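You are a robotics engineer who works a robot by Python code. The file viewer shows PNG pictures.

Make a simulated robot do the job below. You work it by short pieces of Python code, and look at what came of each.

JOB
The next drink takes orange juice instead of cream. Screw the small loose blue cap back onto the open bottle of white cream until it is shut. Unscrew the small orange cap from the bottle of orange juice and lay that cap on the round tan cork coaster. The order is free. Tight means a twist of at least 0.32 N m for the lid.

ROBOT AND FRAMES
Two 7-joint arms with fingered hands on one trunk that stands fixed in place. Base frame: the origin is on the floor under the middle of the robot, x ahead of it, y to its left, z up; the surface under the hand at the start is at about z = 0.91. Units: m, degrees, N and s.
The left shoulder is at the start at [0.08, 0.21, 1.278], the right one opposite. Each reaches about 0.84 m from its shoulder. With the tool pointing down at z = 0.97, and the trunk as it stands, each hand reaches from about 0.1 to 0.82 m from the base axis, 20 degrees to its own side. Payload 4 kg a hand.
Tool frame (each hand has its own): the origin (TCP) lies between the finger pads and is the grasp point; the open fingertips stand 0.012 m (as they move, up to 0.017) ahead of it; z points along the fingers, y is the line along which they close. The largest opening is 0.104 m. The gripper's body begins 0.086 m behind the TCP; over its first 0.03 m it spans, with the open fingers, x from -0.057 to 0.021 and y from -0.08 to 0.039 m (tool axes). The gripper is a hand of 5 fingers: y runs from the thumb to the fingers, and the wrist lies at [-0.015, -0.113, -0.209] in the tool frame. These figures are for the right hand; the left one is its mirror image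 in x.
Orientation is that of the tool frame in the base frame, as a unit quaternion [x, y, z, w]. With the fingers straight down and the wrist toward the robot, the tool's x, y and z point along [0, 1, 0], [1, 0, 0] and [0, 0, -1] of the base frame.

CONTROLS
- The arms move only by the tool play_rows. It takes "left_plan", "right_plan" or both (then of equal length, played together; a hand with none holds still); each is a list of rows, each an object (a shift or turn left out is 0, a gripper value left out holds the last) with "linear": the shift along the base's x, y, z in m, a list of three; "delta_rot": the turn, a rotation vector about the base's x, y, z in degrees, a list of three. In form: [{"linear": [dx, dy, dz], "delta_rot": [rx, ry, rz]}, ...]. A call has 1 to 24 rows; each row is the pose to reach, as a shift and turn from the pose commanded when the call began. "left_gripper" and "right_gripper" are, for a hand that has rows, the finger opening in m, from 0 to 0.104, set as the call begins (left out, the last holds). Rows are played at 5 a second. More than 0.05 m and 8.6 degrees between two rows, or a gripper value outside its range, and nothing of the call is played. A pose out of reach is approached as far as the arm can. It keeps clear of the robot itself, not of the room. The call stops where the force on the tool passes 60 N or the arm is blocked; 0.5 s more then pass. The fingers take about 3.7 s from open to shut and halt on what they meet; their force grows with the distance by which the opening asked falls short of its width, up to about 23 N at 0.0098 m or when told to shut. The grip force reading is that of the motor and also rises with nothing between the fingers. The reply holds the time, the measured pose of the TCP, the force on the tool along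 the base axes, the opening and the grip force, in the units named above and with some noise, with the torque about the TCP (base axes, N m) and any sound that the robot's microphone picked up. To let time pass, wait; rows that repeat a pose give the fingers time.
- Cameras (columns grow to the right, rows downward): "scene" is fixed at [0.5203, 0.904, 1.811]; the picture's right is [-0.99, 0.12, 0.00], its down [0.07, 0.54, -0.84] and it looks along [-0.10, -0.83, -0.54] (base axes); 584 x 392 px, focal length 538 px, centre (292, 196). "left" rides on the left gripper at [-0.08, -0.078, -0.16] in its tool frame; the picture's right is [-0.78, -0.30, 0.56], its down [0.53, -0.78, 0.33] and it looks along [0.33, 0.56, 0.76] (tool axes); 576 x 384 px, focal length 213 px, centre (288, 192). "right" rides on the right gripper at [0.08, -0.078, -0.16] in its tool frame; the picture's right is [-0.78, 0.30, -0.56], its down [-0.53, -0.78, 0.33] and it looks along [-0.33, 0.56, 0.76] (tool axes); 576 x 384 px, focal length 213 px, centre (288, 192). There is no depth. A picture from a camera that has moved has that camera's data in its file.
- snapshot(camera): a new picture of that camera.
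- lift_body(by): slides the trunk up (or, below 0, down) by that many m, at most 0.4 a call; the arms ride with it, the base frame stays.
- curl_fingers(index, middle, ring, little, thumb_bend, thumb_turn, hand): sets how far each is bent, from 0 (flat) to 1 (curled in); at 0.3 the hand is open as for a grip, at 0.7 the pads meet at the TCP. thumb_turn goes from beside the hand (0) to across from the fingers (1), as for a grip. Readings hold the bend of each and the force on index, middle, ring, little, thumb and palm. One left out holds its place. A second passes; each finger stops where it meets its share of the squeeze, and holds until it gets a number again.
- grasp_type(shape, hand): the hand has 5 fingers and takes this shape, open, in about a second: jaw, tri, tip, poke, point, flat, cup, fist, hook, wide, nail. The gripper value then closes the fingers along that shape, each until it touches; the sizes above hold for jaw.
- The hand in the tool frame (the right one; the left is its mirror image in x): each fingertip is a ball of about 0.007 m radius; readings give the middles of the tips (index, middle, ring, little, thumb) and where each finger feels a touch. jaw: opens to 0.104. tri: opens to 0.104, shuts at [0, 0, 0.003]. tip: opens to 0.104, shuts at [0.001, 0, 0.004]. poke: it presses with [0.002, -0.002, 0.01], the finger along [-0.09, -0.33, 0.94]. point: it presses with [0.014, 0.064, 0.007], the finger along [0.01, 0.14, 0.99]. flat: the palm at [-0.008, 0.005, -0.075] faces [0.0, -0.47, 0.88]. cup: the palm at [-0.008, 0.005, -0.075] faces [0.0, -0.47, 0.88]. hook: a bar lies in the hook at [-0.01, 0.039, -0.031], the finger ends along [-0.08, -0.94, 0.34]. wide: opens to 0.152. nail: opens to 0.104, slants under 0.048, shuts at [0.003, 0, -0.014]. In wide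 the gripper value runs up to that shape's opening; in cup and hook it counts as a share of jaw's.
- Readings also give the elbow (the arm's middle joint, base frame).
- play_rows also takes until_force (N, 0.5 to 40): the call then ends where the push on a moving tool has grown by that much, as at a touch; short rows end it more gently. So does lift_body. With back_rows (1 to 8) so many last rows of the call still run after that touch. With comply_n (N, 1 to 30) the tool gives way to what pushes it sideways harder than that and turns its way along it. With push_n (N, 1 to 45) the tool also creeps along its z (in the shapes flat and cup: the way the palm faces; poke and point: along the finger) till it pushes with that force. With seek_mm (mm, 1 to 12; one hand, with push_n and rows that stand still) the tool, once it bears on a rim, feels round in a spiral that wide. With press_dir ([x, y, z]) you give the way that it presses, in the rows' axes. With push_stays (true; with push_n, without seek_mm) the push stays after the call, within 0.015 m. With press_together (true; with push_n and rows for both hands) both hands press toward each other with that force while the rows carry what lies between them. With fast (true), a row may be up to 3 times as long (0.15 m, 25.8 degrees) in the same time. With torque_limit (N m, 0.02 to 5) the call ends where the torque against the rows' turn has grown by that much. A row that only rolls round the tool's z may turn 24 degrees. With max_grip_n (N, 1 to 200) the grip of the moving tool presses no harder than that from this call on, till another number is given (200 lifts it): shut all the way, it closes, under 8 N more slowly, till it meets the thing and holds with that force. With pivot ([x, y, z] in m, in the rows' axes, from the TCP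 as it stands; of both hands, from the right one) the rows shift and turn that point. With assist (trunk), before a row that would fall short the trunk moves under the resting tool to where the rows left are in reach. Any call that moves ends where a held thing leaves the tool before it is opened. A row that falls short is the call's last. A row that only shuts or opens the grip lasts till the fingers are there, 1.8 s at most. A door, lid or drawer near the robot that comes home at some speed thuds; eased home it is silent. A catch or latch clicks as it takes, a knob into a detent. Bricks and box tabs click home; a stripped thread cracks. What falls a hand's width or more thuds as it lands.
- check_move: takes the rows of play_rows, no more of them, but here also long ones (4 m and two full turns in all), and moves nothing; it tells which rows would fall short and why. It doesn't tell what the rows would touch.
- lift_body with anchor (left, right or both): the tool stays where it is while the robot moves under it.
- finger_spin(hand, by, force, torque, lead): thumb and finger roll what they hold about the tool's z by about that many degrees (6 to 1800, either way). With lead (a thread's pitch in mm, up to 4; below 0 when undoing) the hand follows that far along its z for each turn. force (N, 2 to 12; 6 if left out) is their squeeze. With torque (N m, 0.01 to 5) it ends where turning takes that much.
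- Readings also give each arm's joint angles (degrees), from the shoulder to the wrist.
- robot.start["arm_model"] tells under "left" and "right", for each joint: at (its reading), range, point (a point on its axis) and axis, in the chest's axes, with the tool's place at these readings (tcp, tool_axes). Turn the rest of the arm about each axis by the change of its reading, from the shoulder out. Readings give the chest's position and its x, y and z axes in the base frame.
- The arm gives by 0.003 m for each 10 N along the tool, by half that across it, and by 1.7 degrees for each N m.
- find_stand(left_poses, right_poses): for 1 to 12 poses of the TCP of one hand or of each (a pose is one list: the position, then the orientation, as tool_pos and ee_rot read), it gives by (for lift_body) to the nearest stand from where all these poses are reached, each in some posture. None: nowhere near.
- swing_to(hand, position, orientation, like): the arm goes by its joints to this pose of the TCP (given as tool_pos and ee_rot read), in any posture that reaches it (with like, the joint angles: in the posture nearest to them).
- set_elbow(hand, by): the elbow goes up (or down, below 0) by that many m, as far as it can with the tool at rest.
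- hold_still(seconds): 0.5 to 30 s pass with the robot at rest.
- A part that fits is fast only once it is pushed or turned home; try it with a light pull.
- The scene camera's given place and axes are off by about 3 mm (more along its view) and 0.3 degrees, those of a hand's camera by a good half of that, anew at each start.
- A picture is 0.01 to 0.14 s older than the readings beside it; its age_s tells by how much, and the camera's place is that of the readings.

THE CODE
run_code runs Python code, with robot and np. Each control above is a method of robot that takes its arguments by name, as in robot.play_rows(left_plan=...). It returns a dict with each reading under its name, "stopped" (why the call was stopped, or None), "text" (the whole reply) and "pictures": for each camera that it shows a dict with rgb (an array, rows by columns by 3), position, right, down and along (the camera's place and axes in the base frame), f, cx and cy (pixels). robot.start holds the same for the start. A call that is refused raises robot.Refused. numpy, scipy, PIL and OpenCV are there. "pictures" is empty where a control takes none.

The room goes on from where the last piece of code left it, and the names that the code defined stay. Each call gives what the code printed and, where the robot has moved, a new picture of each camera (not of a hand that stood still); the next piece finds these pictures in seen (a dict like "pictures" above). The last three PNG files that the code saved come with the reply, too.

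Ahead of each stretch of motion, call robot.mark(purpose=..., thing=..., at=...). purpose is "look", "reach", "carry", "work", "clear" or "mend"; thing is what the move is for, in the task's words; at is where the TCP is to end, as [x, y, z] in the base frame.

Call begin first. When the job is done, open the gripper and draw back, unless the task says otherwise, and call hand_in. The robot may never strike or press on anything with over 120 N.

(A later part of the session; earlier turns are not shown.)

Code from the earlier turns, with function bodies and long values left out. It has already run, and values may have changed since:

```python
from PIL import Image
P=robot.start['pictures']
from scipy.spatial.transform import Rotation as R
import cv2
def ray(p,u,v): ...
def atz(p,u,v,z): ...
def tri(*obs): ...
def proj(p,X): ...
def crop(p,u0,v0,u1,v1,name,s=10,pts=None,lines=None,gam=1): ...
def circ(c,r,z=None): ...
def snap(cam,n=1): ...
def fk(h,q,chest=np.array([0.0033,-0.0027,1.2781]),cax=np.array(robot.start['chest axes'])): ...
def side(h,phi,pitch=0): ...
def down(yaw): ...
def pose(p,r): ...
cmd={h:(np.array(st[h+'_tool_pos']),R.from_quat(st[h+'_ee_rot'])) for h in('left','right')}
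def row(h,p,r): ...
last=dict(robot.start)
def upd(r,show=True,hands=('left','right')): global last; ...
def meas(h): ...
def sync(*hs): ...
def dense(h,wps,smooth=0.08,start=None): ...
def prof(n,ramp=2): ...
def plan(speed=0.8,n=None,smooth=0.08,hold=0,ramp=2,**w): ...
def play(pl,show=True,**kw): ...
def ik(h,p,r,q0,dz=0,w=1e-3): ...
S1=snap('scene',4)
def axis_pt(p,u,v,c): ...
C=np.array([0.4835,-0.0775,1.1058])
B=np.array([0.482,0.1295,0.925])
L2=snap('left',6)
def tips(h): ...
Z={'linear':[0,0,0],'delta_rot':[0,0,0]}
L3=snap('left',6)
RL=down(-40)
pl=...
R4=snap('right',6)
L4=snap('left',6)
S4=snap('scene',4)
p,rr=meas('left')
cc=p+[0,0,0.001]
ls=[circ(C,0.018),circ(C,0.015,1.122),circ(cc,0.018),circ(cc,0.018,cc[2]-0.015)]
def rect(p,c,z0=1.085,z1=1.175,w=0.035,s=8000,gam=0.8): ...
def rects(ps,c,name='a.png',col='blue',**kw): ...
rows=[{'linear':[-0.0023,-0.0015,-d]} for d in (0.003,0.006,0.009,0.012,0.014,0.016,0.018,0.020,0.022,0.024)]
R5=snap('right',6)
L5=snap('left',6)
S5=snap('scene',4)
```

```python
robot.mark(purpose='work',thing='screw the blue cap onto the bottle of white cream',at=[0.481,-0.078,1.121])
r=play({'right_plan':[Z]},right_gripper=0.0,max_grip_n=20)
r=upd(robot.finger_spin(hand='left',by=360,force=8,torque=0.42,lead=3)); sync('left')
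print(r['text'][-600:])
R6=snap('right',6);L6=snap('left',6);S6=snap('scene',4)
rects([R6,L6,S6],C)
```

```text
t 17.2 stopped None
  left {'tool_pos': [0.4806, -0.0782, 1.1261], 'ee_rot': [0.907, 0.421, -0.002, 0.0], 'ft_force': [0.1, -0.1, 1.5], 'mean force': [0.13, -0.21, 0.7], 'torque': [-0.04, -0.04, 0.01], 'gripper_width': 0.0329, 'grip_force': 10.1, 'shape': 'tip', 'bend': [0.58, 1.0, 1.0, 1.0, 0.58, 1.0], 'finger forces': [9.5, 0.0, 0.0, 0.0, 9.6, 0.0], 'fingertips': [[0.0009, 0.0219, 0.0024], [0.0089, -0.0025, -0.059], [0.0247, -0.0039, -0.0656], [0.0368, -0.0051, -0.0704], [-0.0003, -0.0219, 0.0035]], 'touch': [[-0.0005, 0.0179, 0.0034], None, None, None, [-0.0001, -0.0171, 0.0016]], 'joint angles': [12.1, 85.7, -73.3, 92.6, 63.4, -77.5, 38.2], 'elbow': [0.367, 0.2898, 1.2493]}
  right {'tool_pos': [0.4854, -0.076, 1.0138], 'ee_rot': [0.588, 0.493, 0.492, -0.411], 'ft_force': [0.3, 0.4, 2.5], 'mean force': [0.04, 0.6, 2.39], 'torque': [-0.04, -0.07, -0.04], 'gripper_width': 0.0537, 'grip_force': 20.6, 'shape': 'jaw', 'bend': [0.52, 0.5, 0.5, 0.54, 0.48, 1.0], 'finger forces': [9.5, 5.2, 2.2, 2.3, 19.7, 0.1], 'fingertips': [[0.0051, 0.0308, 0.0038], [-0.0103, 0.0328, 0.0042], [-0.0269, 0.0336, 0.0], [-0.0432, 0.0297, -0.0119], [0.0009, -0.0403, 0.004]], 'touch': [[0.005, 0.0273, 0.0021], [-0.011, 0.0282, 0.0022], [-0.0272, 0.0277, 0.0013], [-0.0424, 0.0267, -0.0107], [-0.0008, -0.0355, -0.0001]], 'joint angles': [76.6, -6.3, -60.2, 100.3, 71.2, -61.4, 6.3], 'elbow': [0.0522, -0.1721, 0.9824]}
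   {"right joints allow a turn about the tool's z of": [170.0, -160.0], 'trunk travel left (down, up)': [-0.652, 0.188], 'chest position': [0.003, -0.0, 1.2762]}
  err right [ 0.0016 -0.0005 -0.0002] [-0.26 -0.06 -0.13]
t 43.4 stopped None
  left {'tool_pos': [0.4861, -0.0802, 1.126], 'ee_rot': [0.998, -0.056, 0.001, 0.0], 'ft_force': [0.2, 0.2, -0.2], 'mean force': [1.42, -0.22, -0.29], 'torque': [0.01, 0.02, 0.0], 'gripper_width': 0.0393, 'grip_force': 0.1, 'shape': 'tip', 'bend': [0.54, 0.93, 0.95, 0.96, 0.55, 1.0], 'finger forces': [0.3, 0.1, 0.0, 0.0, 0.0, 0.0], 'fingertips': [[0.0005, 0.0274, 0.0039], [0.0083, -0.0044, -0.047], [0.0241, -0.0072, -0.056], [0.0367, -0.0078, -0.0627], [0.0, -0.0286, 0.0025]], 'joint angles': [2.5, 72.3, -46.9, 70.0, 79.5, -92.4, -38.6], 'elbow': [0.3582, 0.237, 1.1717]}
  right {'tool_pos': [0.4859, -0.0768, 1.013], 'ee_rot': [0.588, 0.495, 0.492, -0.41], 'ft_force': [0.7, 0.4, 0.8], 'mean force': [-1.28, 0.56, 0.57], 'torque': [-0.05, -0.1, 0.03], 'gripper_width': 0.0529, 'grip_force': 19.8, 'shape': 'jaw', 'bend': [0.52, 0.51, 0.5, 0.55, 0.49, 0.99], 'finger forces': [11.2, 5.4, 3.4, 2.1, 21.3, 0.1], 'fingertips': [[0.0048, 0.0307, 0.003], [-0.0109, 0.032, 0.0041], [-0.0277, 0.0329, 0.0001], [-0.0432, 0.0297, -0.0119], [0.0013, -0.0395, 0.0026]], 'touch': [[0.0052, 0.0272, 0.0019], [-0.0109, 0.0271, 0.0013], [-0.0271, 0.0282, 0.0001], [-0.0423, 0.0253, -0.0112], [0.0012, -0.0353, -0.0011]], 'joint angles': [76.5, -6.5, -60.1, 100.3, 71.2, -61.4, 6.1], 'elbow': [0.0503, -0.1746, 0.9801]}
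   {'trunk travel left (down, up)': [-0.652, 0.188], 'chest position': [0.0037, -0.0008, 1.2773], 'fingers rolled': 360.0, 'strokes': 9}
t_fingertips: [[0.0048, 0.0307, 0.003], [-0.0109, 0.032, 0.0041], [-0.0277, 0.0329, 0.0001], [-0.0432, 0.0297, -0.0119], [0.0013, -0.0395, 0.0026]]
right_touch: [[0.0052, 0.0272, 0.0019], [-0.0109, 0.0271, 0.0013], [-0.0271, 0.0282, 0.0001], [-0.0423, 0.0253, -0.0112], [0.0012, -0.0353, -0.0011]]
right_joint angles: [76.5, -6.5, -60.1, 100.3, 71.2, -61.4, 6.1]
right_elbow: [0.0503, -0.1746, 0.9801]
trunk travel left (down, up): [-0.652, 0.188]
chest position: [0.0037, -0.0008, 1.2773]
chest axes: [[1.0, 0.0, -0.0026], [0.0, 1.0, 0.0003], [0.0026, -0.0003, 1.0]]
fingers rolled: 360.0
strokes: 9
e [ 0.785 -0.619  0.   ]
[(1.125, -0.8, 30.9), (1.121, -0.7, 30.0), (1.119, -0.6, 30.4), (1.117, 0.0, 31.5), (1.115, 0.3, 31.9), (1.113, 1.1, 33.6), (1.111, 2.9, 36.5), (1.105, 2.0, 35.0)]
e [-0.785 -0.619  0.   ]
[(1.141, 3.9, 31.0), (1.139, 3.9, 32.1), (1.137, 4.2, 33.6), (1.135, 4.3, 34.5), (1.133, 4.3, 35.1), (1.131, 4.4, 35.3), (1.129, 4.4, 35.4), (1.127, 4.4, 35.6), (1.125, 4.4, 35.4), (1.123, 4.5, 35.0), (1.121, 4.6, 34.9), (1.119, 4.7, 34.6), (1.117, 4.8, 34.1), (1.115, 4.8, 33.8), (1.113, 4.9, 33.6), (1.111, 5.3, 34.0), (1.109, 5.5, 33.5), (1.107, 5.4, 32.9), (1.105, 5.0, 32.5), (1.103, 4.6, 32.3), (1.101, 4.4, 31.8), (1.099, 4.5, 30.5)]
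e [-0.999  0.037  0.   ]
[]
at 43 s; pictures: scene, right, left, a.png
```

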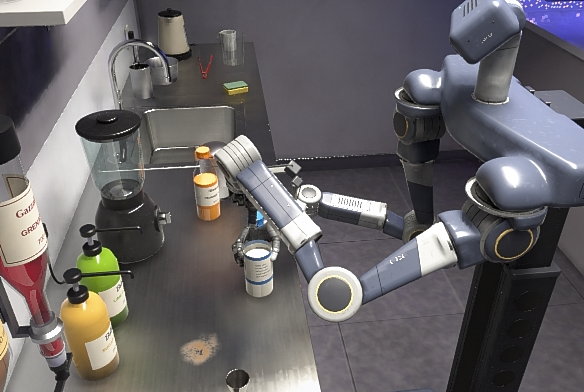

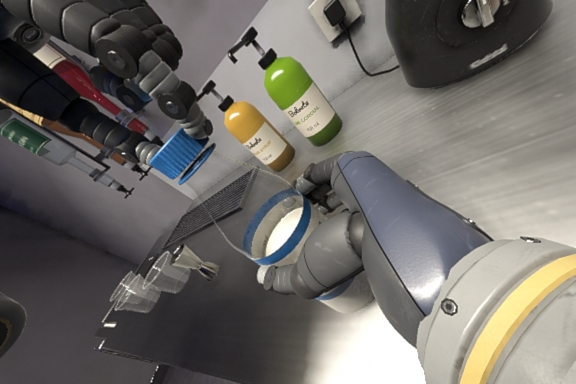

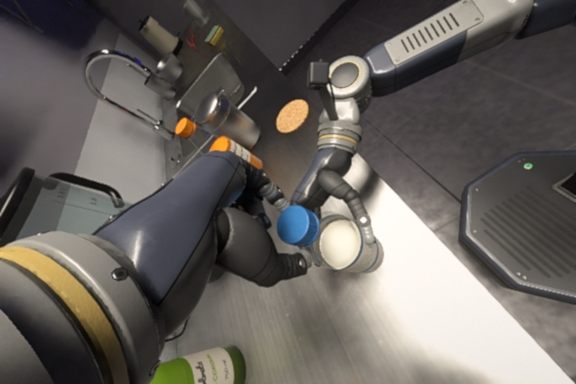

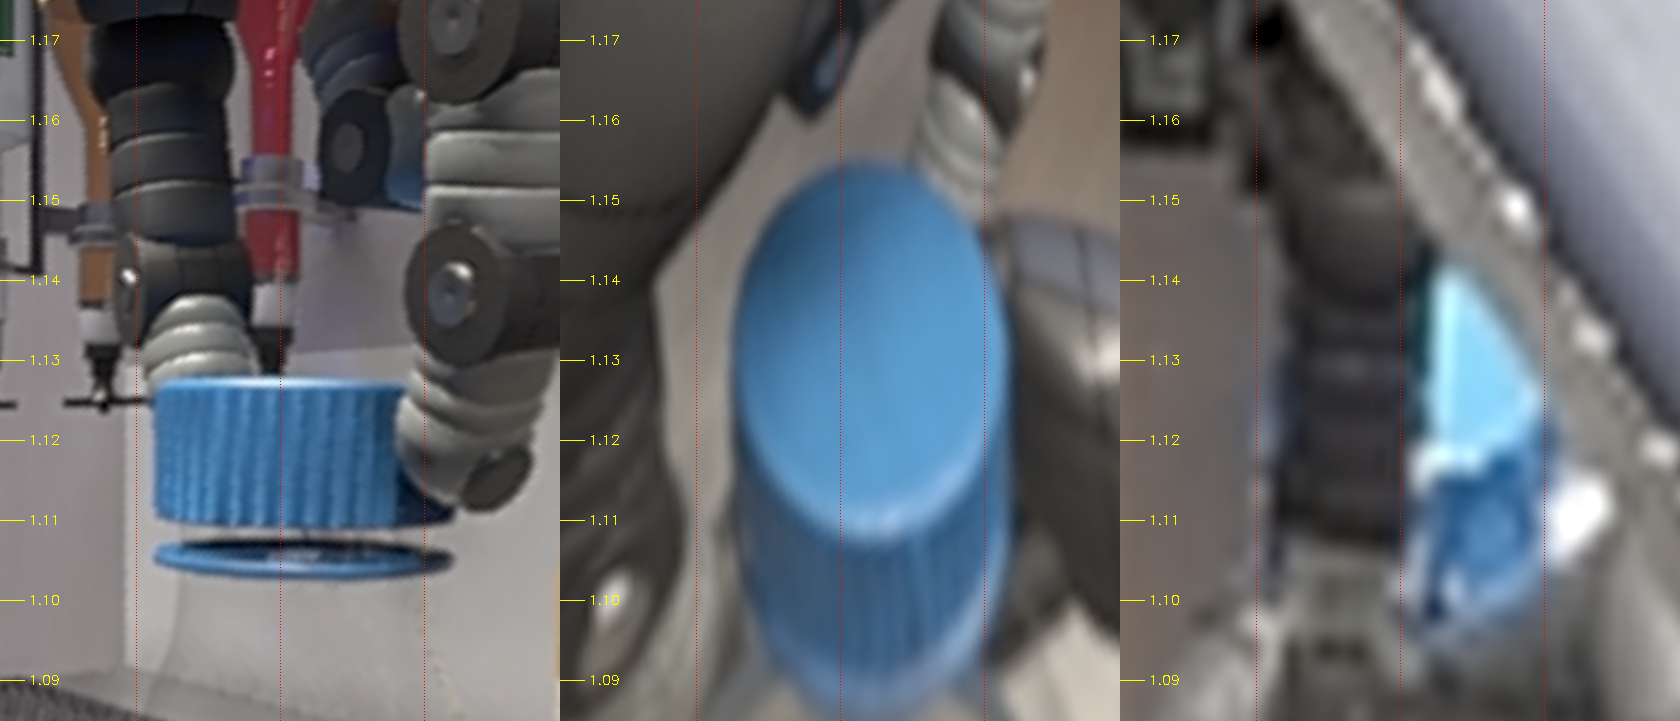

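```python
from scipy.ndimage import map_coordinates
from scipy.optimize import minimize
def toolcam(p,h):
    sg=-1 if h=='left' else 1
    p0=P[h]; r0=R.from_quat(robot.start[h+'_ee_rot']).inv()
    return {**p,'position':r0.apply(p0['position']-np.array(robot.start[h+'_tool_pos'])),'right':r0.apply(p0['right']),'down':r0.apply(p0['down']),'along':r0.apply(p0['along'])}
def fittop(p,h,z,x0=(0,0),rad=None,col='blue'):
    t=toolcam(p,h); f=p['rgb'].astype(float); m=(f[...,2]-f[...,0])*(1 if col=='blue' else -1)
    def sc(v):
        r=rad or v[2]/1000; c=[v[0]/1000,v[1]/1000,z]
        a=proj(t,circ(c,r-0.0007))-0.5;b=proj(t,circ(c,r+0.0007))-0.5
        return -np.mean(map_coordinates(m,a.T[::-1],order=3)-map_coordinates(m,b.T[::-1],order=3))
    best=min((minimize(sc,[x0[0]+dx,x0[1]+dy,17.8],method='Nelder-Mead',options={'xatol':0.02,'fatol':0.01}) for dx in(-2,2) for dy in(-2,2)),key=lambda s:s.fun)
    return best.x.round(2),round(best.fun,1)
for p in (L2,L3,L4,L5,L6): print(fittop(p,'left',-0.003,(0,2)))
a=crop(L5,240,170,340,290,None,s=8);b=crop(L6,240,170,340,290,None,s=8)
Image.fromarray(np.hstack([a,b])).save('b.png')
a=crop(R5,120,90,390,330,None,s=3);b=crop(R6,120,90,390,330,None,s=3,pts=tips('left'))
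Image.fromarray(np.hstack([a,b])).save('c.png')
```

```text
(array([ 0.98,  1.55, 17.63]), np.float64(-34.8))
(array([ 0.38,  4.28, 17.48]), np.float64(-32.6))
(array([ 0.02,  4.16, 17.23]), np.float64(-36.4))
(array([ 0.12,  4.09, 17.32]), np.float64(-36.2))
(array([-2.8 ,  6.24, 17.5 ]), np.float64(-33.7))
at 43 s; pictures: b.png, c.png
```

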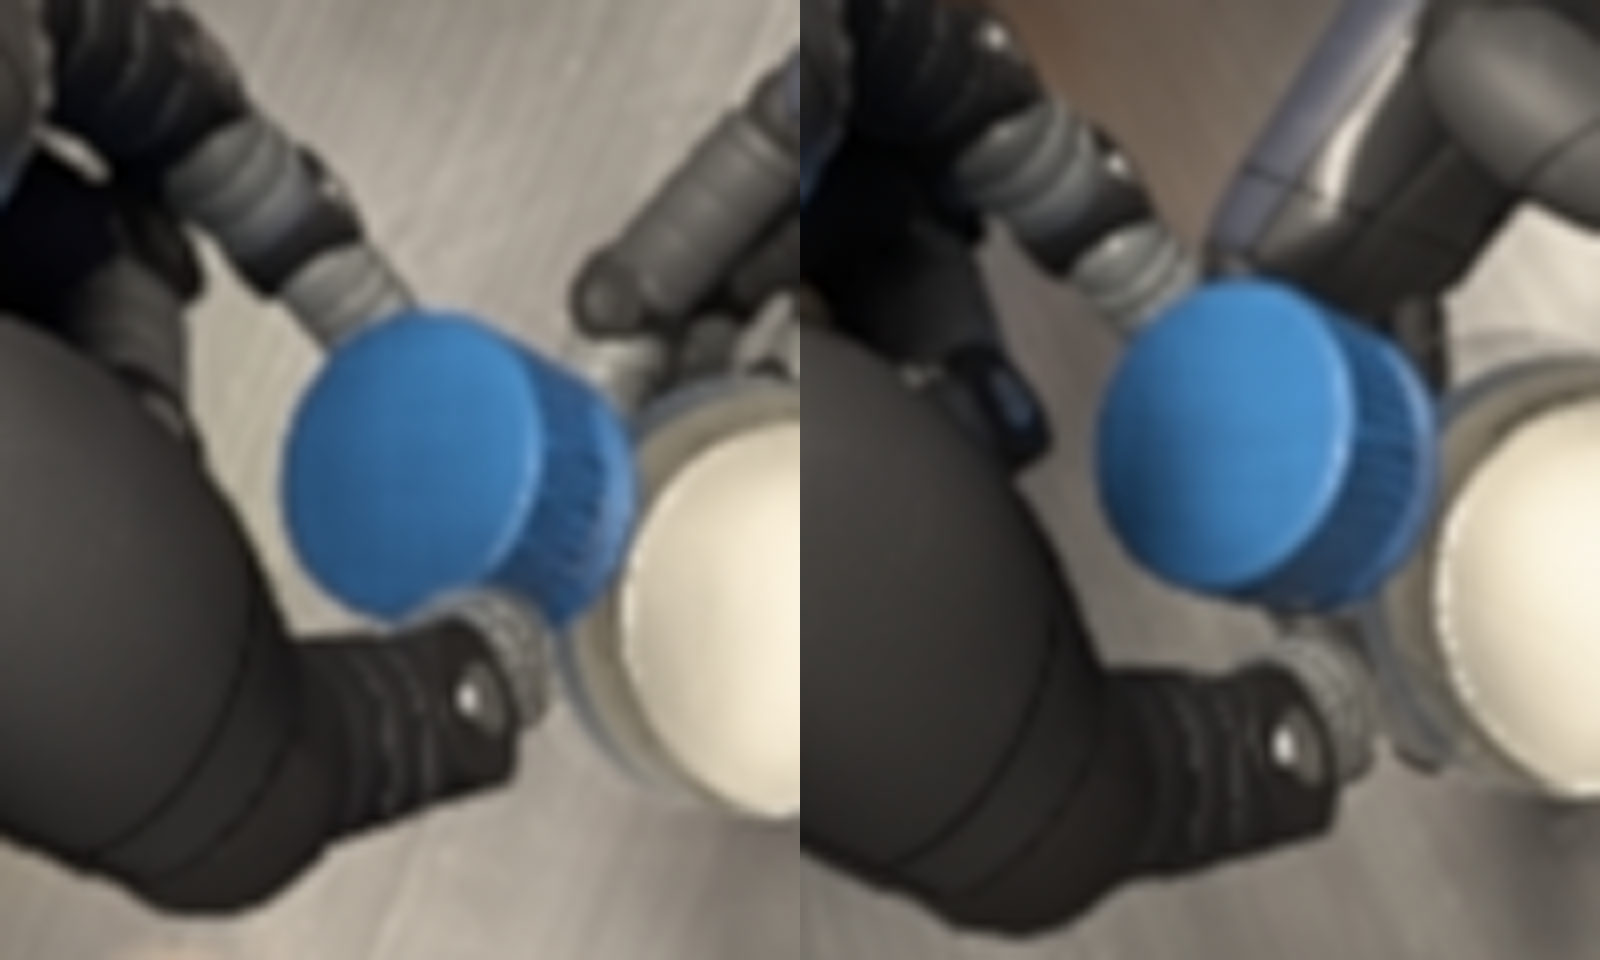

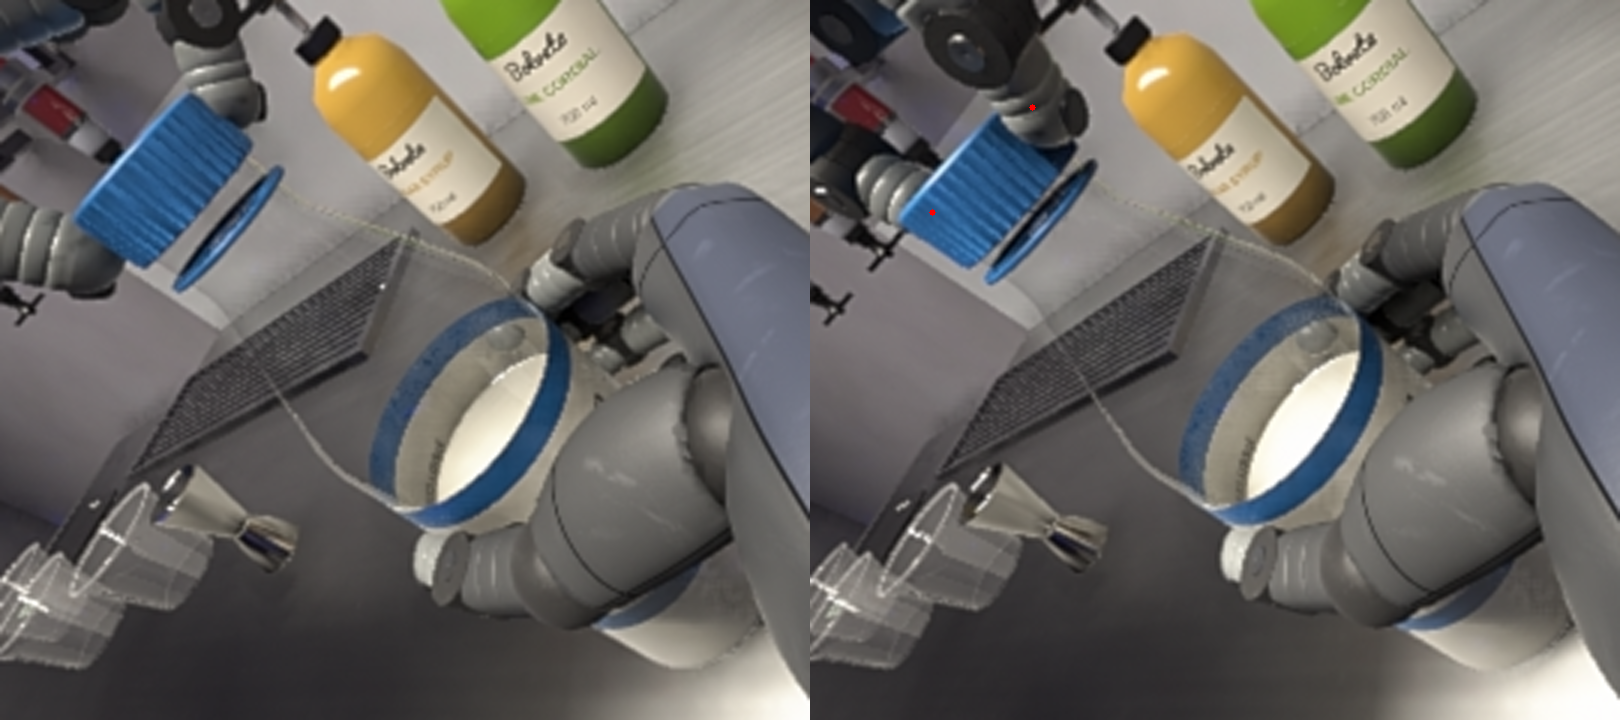

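```python
def yaw_of(h):
    y=cmd[h][1].apply([0,1,0]); return np.degrees(np.arctan2(y[1],y[0]))
def roll_rows(h,dyaw,shift,step=20,ramp=1,lead=0):
    n=int(np.ceil(abs(dyaw)/step))+ramp; f=prof(n,ramp)
    return {h+'_plan':[Z]*lead+[{'linear':[float(v*k) for v in shift],'delta_rot':[0,0,float(dyaw*k)]} for k in f]}
y0=yaw_of('left'); print(y0)
pl=roll_rows('left',50-y0,np.array([0.480,-0.080,1.1235])-cmd['left'][0],lead=1)
pl2={'left_plan':[pl['left_plan'][3],pl['left_plan'][-1],pl['left_plan'][3],{'linear':[-0.002,-0.002,-0.002],'delta_rot':[0,0,-20]}]}
print(robot.check_move(**pl)['text']);print(robot.check_move(**pl2)['text'])
r=play(pl,left_gripper=0.048)
R7=snap('right',6);L7=snap('left',6);S7=snap('scene',4)
rects([R7,L7,S7],C); print(fittop(L7,'left',-0.003,(0,2)))
```

```text
-96.4232451380987
every row is in reach
left fingertips at the last pose, as now bent (base frame): [[0.497, -0.058, 1.118], [0.471, -0.077, 1.169], [0.456, -0.068, 1.178], [0.447, -0.062, 1.184], [0.462, -0.101, 1.119]]
every row is in reach
left fingertips at the last pose, as now bent (base frame): [[0.472, -0.105, 1.119], [0.493, -0.081, 1.17], [0.51, -0.086, 1.179], [0.52, -0.09, 1.185], [0.497, -0.056, 1.12]]
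t 46.2 stopped None
  left {'tool_pos': [0.4797, -0.0798, 1.1239], 'ee_rot': [0.344, 0.939, 0.001, 0.003], 'ft_force': [0.1, 0.4, 0.5], 'torque': [0.0, -0.02, -0.01], 'gripper_width': 0.0461, 'grip_force': 0.0, 'shape': 'tip', 'bend': [0.51, 0.93, 0.95, 0.96, 0.52, 1.0], 'finger forces': [0.0, 0.1, 0.1, 0.0, 0.0, 0.0], 'fingertips': [[-0.0001, 0.0312, 0.0044], [0.0083, -0.0044, -0.047], [0.0241, -0.0072, -0.056], [0.0367, -0.0078, -0.0627], [0.0003, -0.0324, 0.0036]], 'joint angles': [-16.8, 99.2, -91.9, 65.2, 68.9, -115.4, 124.5], 'elbow': [0.372, 0.1422, 1.3269]}
  right {'tool_pos': [0.4857, -0.0771, 1.0132], 'ee_rot': [0.589, 0.493, 0.491, -0.411], 'ft_force': [-1.0, -0.5, 1.1], 'torque': [-0.04, 0.01, 0.0], 'gripper_width': 0.0529, 'grip_force': 20.1, 'shape': 'jaw', 'bend': [0.52, 0.51, 0.5, 0.54, 0.49, 1.0], 'finger forces': [10.7, 5.5, 3.3, 2.0, 22.0, 0.1], 'fingertips': [[0.0048, 0.0307, 0.003], [-0.0109, 0.032, 0.0041], [-0.0277, 0.0329, 0.0001], [-0.0432, 0.0297, -0.0119], [-0.0003, -0.0395, 0.0028]], 'touch': [[0.005, 0.0274, 0.0017], [-0.0115, 0.028, 0.0015], [-0.0269, 0.0275, 0.0007], [-0.0414, 0.025, -0.0116], [0.0004, -0.0356, -0.001]], 'joint angles': [76.2, -6.2, -60.1, 100.5, 71.0, -61.3, 6.7], 'elbow': [0.0535, -0.1707, 0.9773]}
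   {"left joints allow a turn about the tool's z of": [210.0, -30.0], 'trunk travel left (down, up)': [-0.652, 0.188], 'chest position': [0.0028, -0.0009, 1.2754]}
  err left [-0.0003  0.0002  0.0004] [-0.08 -0.45 -0.24]
e [ 0.787 -0.617  0.   ]
[(1.125, 3.5, 36.8), (1.123, 3.6, 36.9), (1.121, 3.6, 37.1), (1.119, 3.5, 37.0), (1.117, 3.4, 36.9), (1.115, 3.5, 37.0), (1.113, 3.4, 37.1), (1.111, 3.5, 36.5), (1.105, 3.3, 35.9)]
e [0.997 0.075 0.   ]
[(1.125, 1.2, 30.1), (1.121, 1.1, 31.0), (1.119, 1.0, 31.3), (1.117, 0.8, 31.6), (1.115, 0.8, 31.6), (1.113, 0.6, 31.8), (1.111, 0.5, 31.8), (1.109, 0.4, 31.4), (1.107, 0.4, 30.9), (1.105, 0.6, 30.1)]
e [-0.999  0.037  0.   ]
[]
(array([-0.8 ,  1.3 , 17.22]), np.float64(-13.1))
at 46 s; pictures: scene, left, a.png
```

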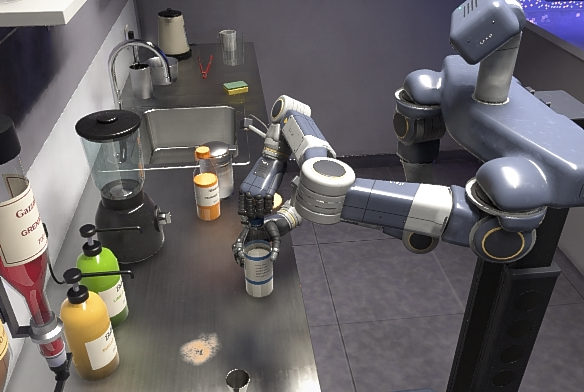

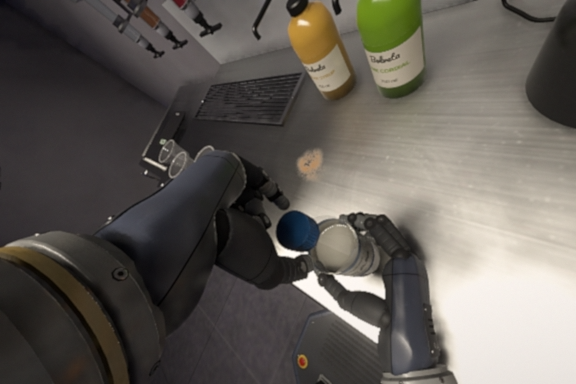

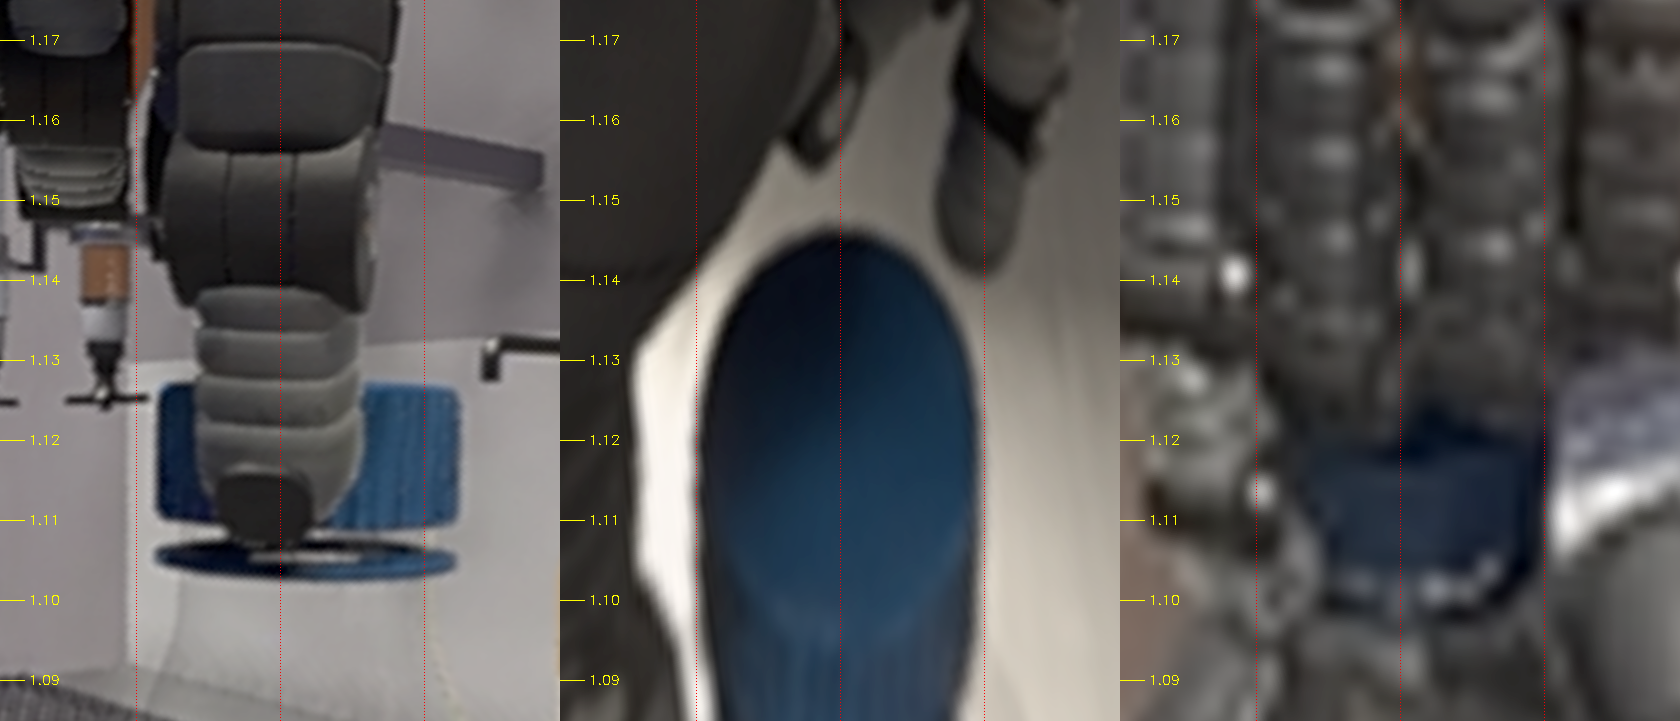

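```python
sync('left')
c1={'linear':[0,-0.003,0.0018],'delta_rot':[0,0,0]}
r=play({'left_plan':[c1,c1,c1,c1]},left_gripper=0.0,max_grip_n=10)
if last['left_grip_force']>6:
    pl=roll_rows('left',-160,np.array([0.483,-0.081,1.1245])-cmd['left'][0],step=18)
    r=play(pl,torque_limit=0.2)
R8=snap('right',6);L8=snap('left',6);S8=snap('scene',4)
rects([R8,L8,S8],C); print(fittop(L8,'left',-0.003,(0,2)))
```

```text
t 47.5 stopped None
  left {'tool_pos': [0.4797, -0.082, 1.1221], 'ee_rot': [0.344, 0.939, 0.0, 0.002], 'ft_force': [-0.8, -0.3, -0.7], 'mean force': [-0.12, -0.44, 0.15], 'torque': [-0.01, 0.02, -0.02], 'gripper_width': 0.0311, 'grip_force': 9.9, 'shape': 'tip', 'bend': [0.58, 0.95, 0.97, 0.98, 0.59, 1.0], 'finger forces': [9.1, 0.0, 0.0, 0.1, 9.4, 0.0], 'fingertips': [[0.0002, 0.0212, 0.004], [0.0082, -0.0046, -0.0513], [0.0243, -0.0068, -0.0582], [0.0357, -0.0085, -0.065], [0.0001, -0.0223, 0.0031]], 'touch': [[0.0, 0.018, 0.004], None, None, None, [-0.0004, -0.0172, 0.003]], 'joint angles': [-17.3, 99.9, -93.4, 64.7, 70.4, -114.4, 124.6], 'elbow': [0.369, 0.14, 1.3302]}
  right {'tool_pos': [0.4857, -0.0771, 1.0133], 'ee_rot': [0.589, 0.493, 0.49, -0.412], 'ft_force': [-0.7, 1.0, 1.4], 'mean force': [-0.69, 0.75, 1.54], 'torque': [-0.01, 0.09, -0.05], 'gripper_width': 0.0529, 'grip_force': 19.8, 'shape': 'jaw', 'bend': [0.52, 0.51, 0.5, 0.54, 0.49, 1.0], 'finger forces': [10.6, 5.5, 3.2, 2.1, 22.1, 0.1], 'fingertips': [[0.0048, 0.0307, 0.003], [-0.0109, 0.032, 0.0041], [-0.0277, 0.0329, 0.0001], [-0.0432, 0.0297, -0.0119], [-0.0003, -0.0395, 0.0028]], 'touch': [[0.0052, 0.0269, 0.0022], [-0.0104, 0.028, 0.0022], [-0.0265, 0.0278, 0.0011], [-0.0414, 0.0255, -0.0113], [0.0006, -0.0353, -0.0015]], 'joint angles': [76.3, -6.4, -60.0, 100.4, 71.1, -61.3, 6.5], 'elbow':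 [0.0518, -0.1715, 0.9826]}
   {"left joints allow a turn about the tool's z of": [210.0, -30.0], 'trunk travel left (down, up)': [-0.652, 0.188], 'chest position': [0.0015, -0.0014, 1.2768]}
  err left [ 0.      0.0008 -0.0036] [-0.07  0.15 -0.  ]
t 48.6 stopped stopped in row 4 (left hand): the torque grew by the amount asked; the commanded pose is now the measured one
  left {'tool_pos': [0.481, -0.0844, 1.1236], 'ee_rot': [0.546, 0.838, -0.001, 0.001], 'ft_force': [2.1, -1.8, 0.1], 'torque': [0.04, -0.03, 0.04], 'gripper_width': 0.03, 'grip_force': 9.8, 'shape': 'tip', 'bend': [0.58, 1.0, 1.0, 1.0, 0.59, 1.0], 'finger forces': [9.5, 0.0, 0.1, 0.0, 10.7, 0.0], 'fingertips': [[0.0002, 0.0212, 0.004], [0.0079, -0.0018, -0.0585], [0.0253, -0.0047, -0.0656], [0.0371, -0.0055, -0.0711], [-0.0004, -0.0211, 0.0031]], 'touch': [[0.0007, 0.0189, 0.0043], None, None, None, [0.0, -0.017, 0.0028]], 'joint angles': [-8.5, 102.4, -93.3, 79.2, 67.7, -101.6, 107.7], 'elbow': [0.3712, 0.186, 1.3419]}
  right {'tool_pos': [0.4857, -0.0772, 1.0146], 'ee_rot': [0.592, 0.49, 0.492, -0.41], 'ft_force': [-0.9, 3.4, 1.9], 'torque': [-0.08, 0.03, -0.11], 'gripper_width': 0.0531, 'grip_force': 20.0, 'shape': 'jaw', 'bend': [0.52, 0.51, 0.5, 0.54, 0.49, 1.0], 'finger forces': [10.4, 5.3, 3.5, 2.3, 22.9, 0.1], 'fingertips': [[0.0042, 0.0299, 0.0031], [-0.0109, 0.032, 0.0041], [-0.0277, 0.0329, 0.0001], [-0.0416, 0.0298, -0.0114], [0.0, -0.0411, 0.004]], 'touch': [[0.0051, 0.0265, 0.001], [-0.011, 0.027, 0.0023], [-0.0281, 0.0293, 0.0008], [-0.0412, 0.0258, -0.0112], [-0.0009, -0.0361, -0.0025]], 'joint angles': [76.1, -6.9, -59.9, 101.0, 70.1, -61.0, 6.9], 'elbow': [0.054, -0.1712, 0.9803]}
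   {"left joints allow a turn about the tool's z of": [180.0, -60.0], 'trunk travel left (down, up)': [-0.653, 0.187], 'chest position': [0.0036, -0.003, 1.2778], 'stopped in row 4 (left hand)': 'the torque grew by the amount asked; the commanded pose is now the measured one'}
e [ 0.784 -0.62   0.   ]
[(1.117, 2.0, 37.3), (1.115, 1.9, 37.3), (1.113, 1.9, 37.4), (1.107, 1.9, 35.6), (1.105, 1.9, 32.1)]
e [ 0.941 -0.338  0.   ]
[(1.131, 0.8, 30.6), (1.129, 0.7, 32.4), (1.127, 0.8, 33.5), (1.125, 0.8, 33.9), (1.123, 1.1, 33.1), (1.121, 1.3, 32.9), (1.119, 1.5, 32.5), (1.117, 1.8, 31.9), (1.115, 1.8, 31.9), (1.113, 1.9, 31.5), (1.111, 2.3, 31.0), (1.109, 2.6, 30.0)]
e [-0.999  0.037  0.   ]
[(1.129, 2.1, 34.4), (1.127, 2.6, 35.1), (1.125, 1.3, 39.8), (1.123, 3.6, 38.8), (1.121, 3.6, 36.9), (1.119, 3.8, 34.8), (1.117, 3.9, 33.5), (1.115, 4.1, 32.4), (1.113, 3.6, 31.6), (1.111, 3.2, 31.1), (1.109, 2.8, 30.9), (1.107, 3.1, 30.9), (1.105, 3.2, 31.6), (1.103, 2.6, 32.9), (1.101, 2.6, 30.4)]
(array([ 4.37,  3.88, 17.35]), np.float64(-10.9))
at 49 s; pictures: scene, left, a.png
```

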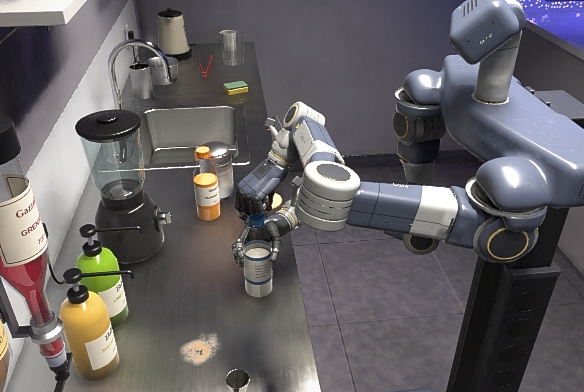

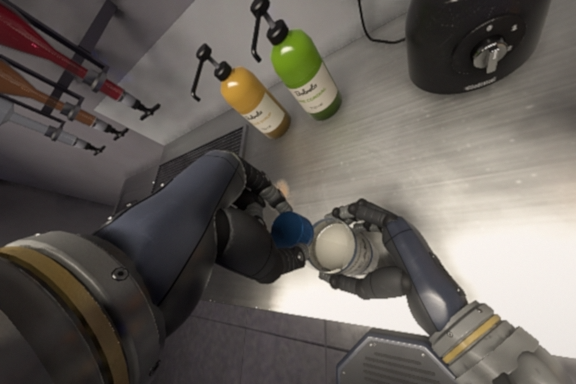

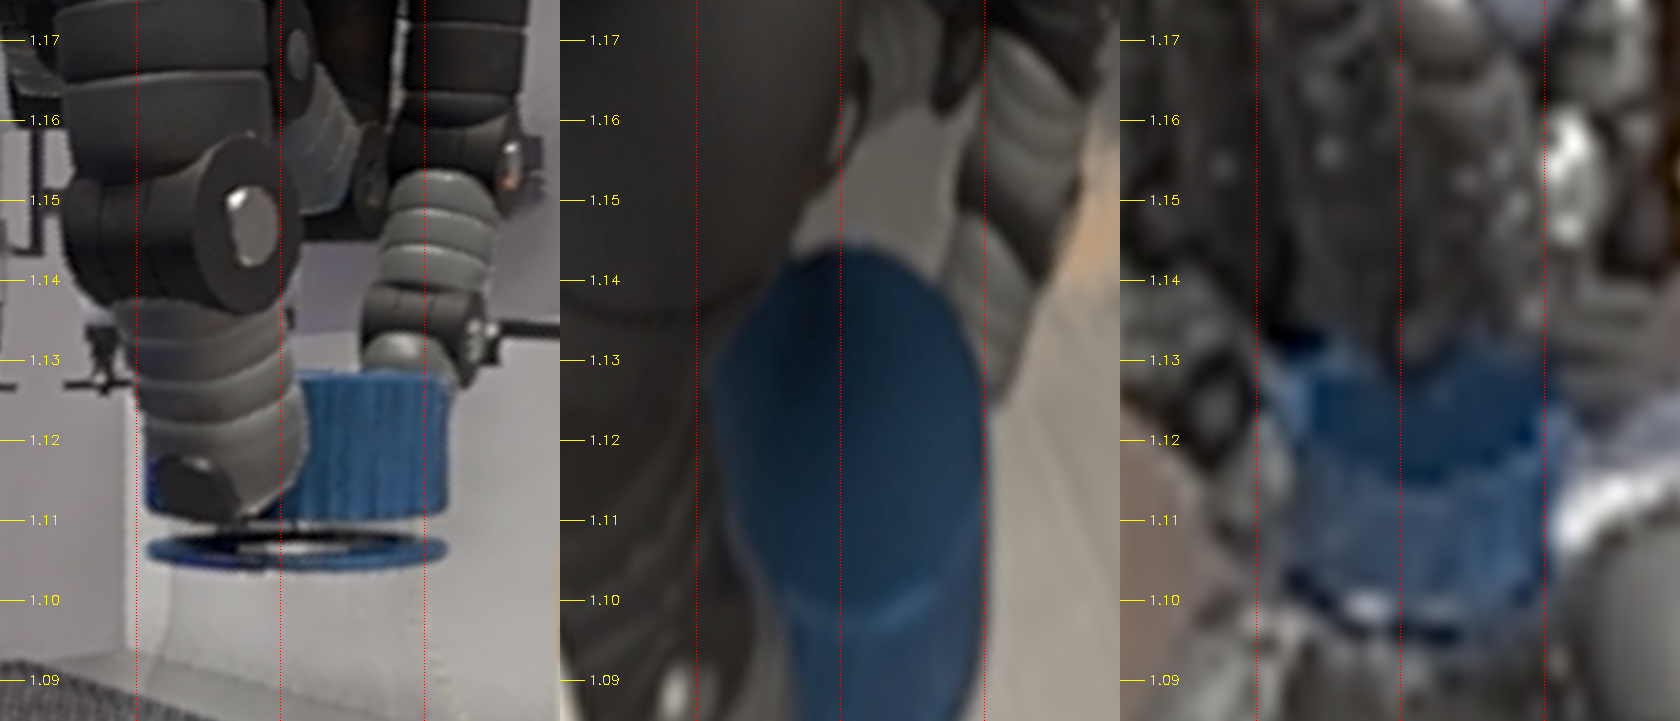

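```python
print(yaw_of('left'))
pl=roll_rows('left',-125,np.array([0.483,-0.082,1.1235])-cmd['left'][0],step=7,ramp=2,lead=2)
print(len(pl['left_plan']))
r=play(pl,torque_limit=0.42,left_gripper=0.0,max_grip_n=20)
R9=snap('right',6);L9=snap('left',6);S9=snap('scene',4)
rects([R9,L9,S9],C); print(fittop(L9,'left',-0.003,(0,2)),yaw_of('left'))
```

```text
23.827338934263647
22
t 51.5 stopped stopped in row 10 (left hand): the held thing left the tool; the commanded pose is now the measured one
  left {'tool_pos': [0.4811, -0.0808, 1.1238], 'ee_rot': [0.836, 0.549, 0.002, 0.0], 'ft_force': [-1.5, -1.9, 1.2], 'torque': [-0.04, -0.02, 0.0], 'gripper_width': 0.008, 'grip_force': 0.0, 'shape': 'tip', 'bend': [0.68, 0.94, 0.96, 0.97, 0.65, 1.0], 'finger forces': [1.4, 0.0, 0.0, 0.0, 0.0, 0.0], 'fingertips': [[-0.0008, 0.0086, 0.004], [0.0087, -0.0043, -0.0479], [0.0248, -0.0071, -0.0557], [0.0364, -0.0091, -0.0618], [-0.0001, -0.0154, 0.0033]], 'touch': [[0.0038, 0.0073, 0.0047], None, None, None, None], 'joint angles': [9.4, 100.8, -88.7, 93.2, 67.4, -73.5, 65.4], 'elbow': [0.3693, 0.2747, 1.3354]}
  right {'tool_pos': [0.4854, -0.0763, 1.0141], 'ee_rot': [0.593, 0.49, 0.49, -0.41], 'ft_force': [-0.5, 1.8, 1.8], 'torque': [-0.04, 0.21, -0.05], 'gripper_width': 0.0521, 'grip_force': 20.2, 'shape': 'jaw', 'bend': [0.51, 0.51, 0.51, 0.54, 0.49, 0.99], 'finger forces': [12.4, 4.2, 2.5, 1.9, 21.1, 0.0], 'fingertips': [[0.0051, 0.0301, 0.0034], [-0.0109, 0.032, 0.0041], [-0.0269, 0.0318, -0.0001], [-0.0429, 0.0298, -0.0122], [0.0011, -0.0389, 0.0026]], 'touch': [[0.0064, 0.0281, 0.0013], [-0.0095, 0.0273, 0.0026], [-0.0271, 0.0275, -0.0025], [-0.0407, 0.025, -0.0111], [0.0015, -0.0351, -0.0015]], 'joint angles': [76.2, -6.7, -59.8, 100.7, 70.1, -61.2, 7.1], 'elbow': [0.0499, -0.1724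, 0.9784]}
   {"left joints allow a turn about the tool's z of": [140.0, -110.0], 'trunk travel left (down, up)': [-0.653, 0.187], 'chest position': [0.0018, -0.0011, 1.2786], 'stopped in row 10 (left hand)': 'the held thing left the tool; the commanded pose is now the measured one'}
e [ 0.781 -0.625  0.   ]
[]
e [ 0.406 -0.914  0.   ]
[]
e [-0.999  0.037  0.   ]
[(1.121, -5.3, 31.6), (1.119, -5.1, 34.3), (1.117, -5.3, 35.4), (1.115, -5.3, 36.9), (1.113, -5.4, 37.8), (1.111, -6.4, 35.6), (1.109, -6.7, 34.9), (1.107, -6.4, 35.1), (1.105, -6.1, 35.3), (1.103, -5.7, 35.4), (1.101, -5.4, 35.5), (1.099, -5.0, 35.8), (1.097, -4.6, 35.6), (1.095, -3.9, 35.0), (1.093, -3.4, 34.9), (1.091, -3.2, 34.5), (1.089, -3.6, 32.4), (1.087, -3.5, 30.0)]
(array([ 5.82, -0.  ,  5.91]), np.float64(-12.8)) -23.41451309943043
at 52 s; pictures: scene, left, a.png
```

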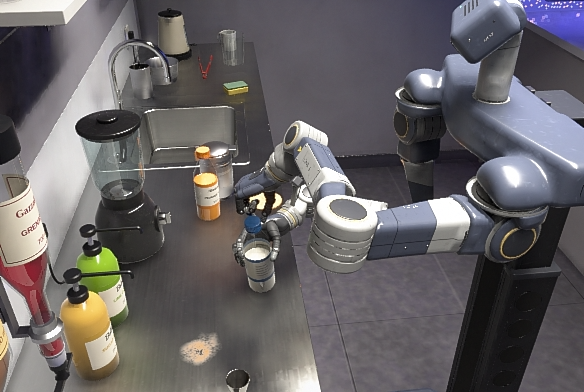

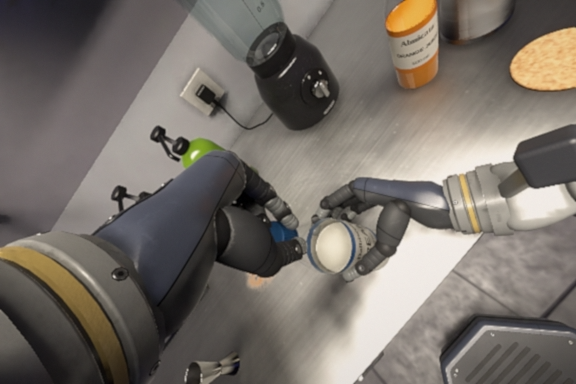

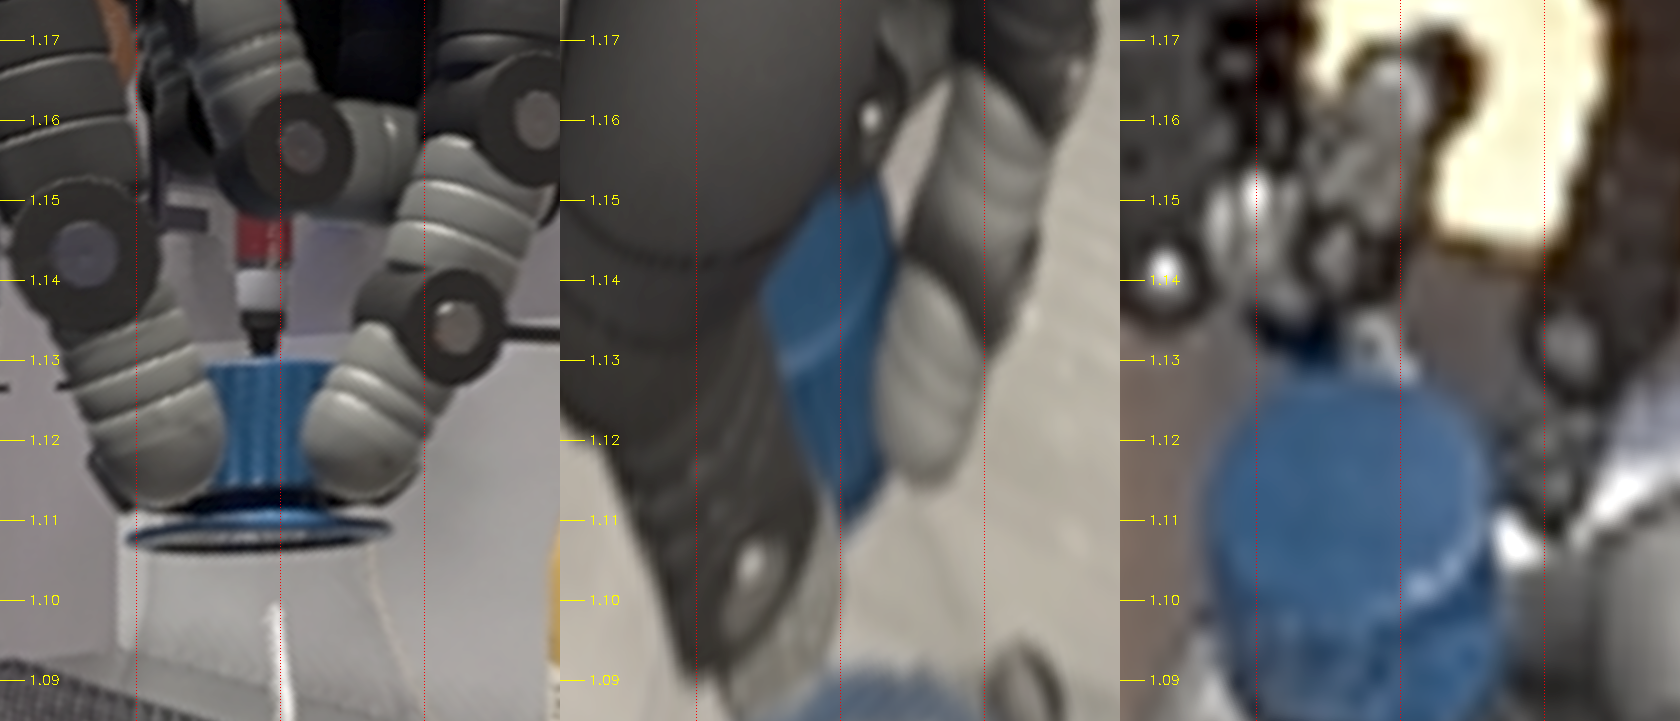

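```python
ls=[circ(C,0.018),circ(C,0.034,0.91),circ(C,0.034,1.03)]
a=crop(S1,220,180,310,310,None,s=7,lines=ls);b=crop(S9,220,180,310,310,None,s=7,lines=ls,gam=0.8)
Image.fromarray(np.hstack([a,b])).save('a.png')
crop(R9,120,90,400,340,'b.png',s=5,lines=ls)
crop(L9,230,150,430,300,'c.png',s=7,lines=ls,gam=0.7)
```

```text
at 52 s; pictures: a.png, b.png, c.png
```

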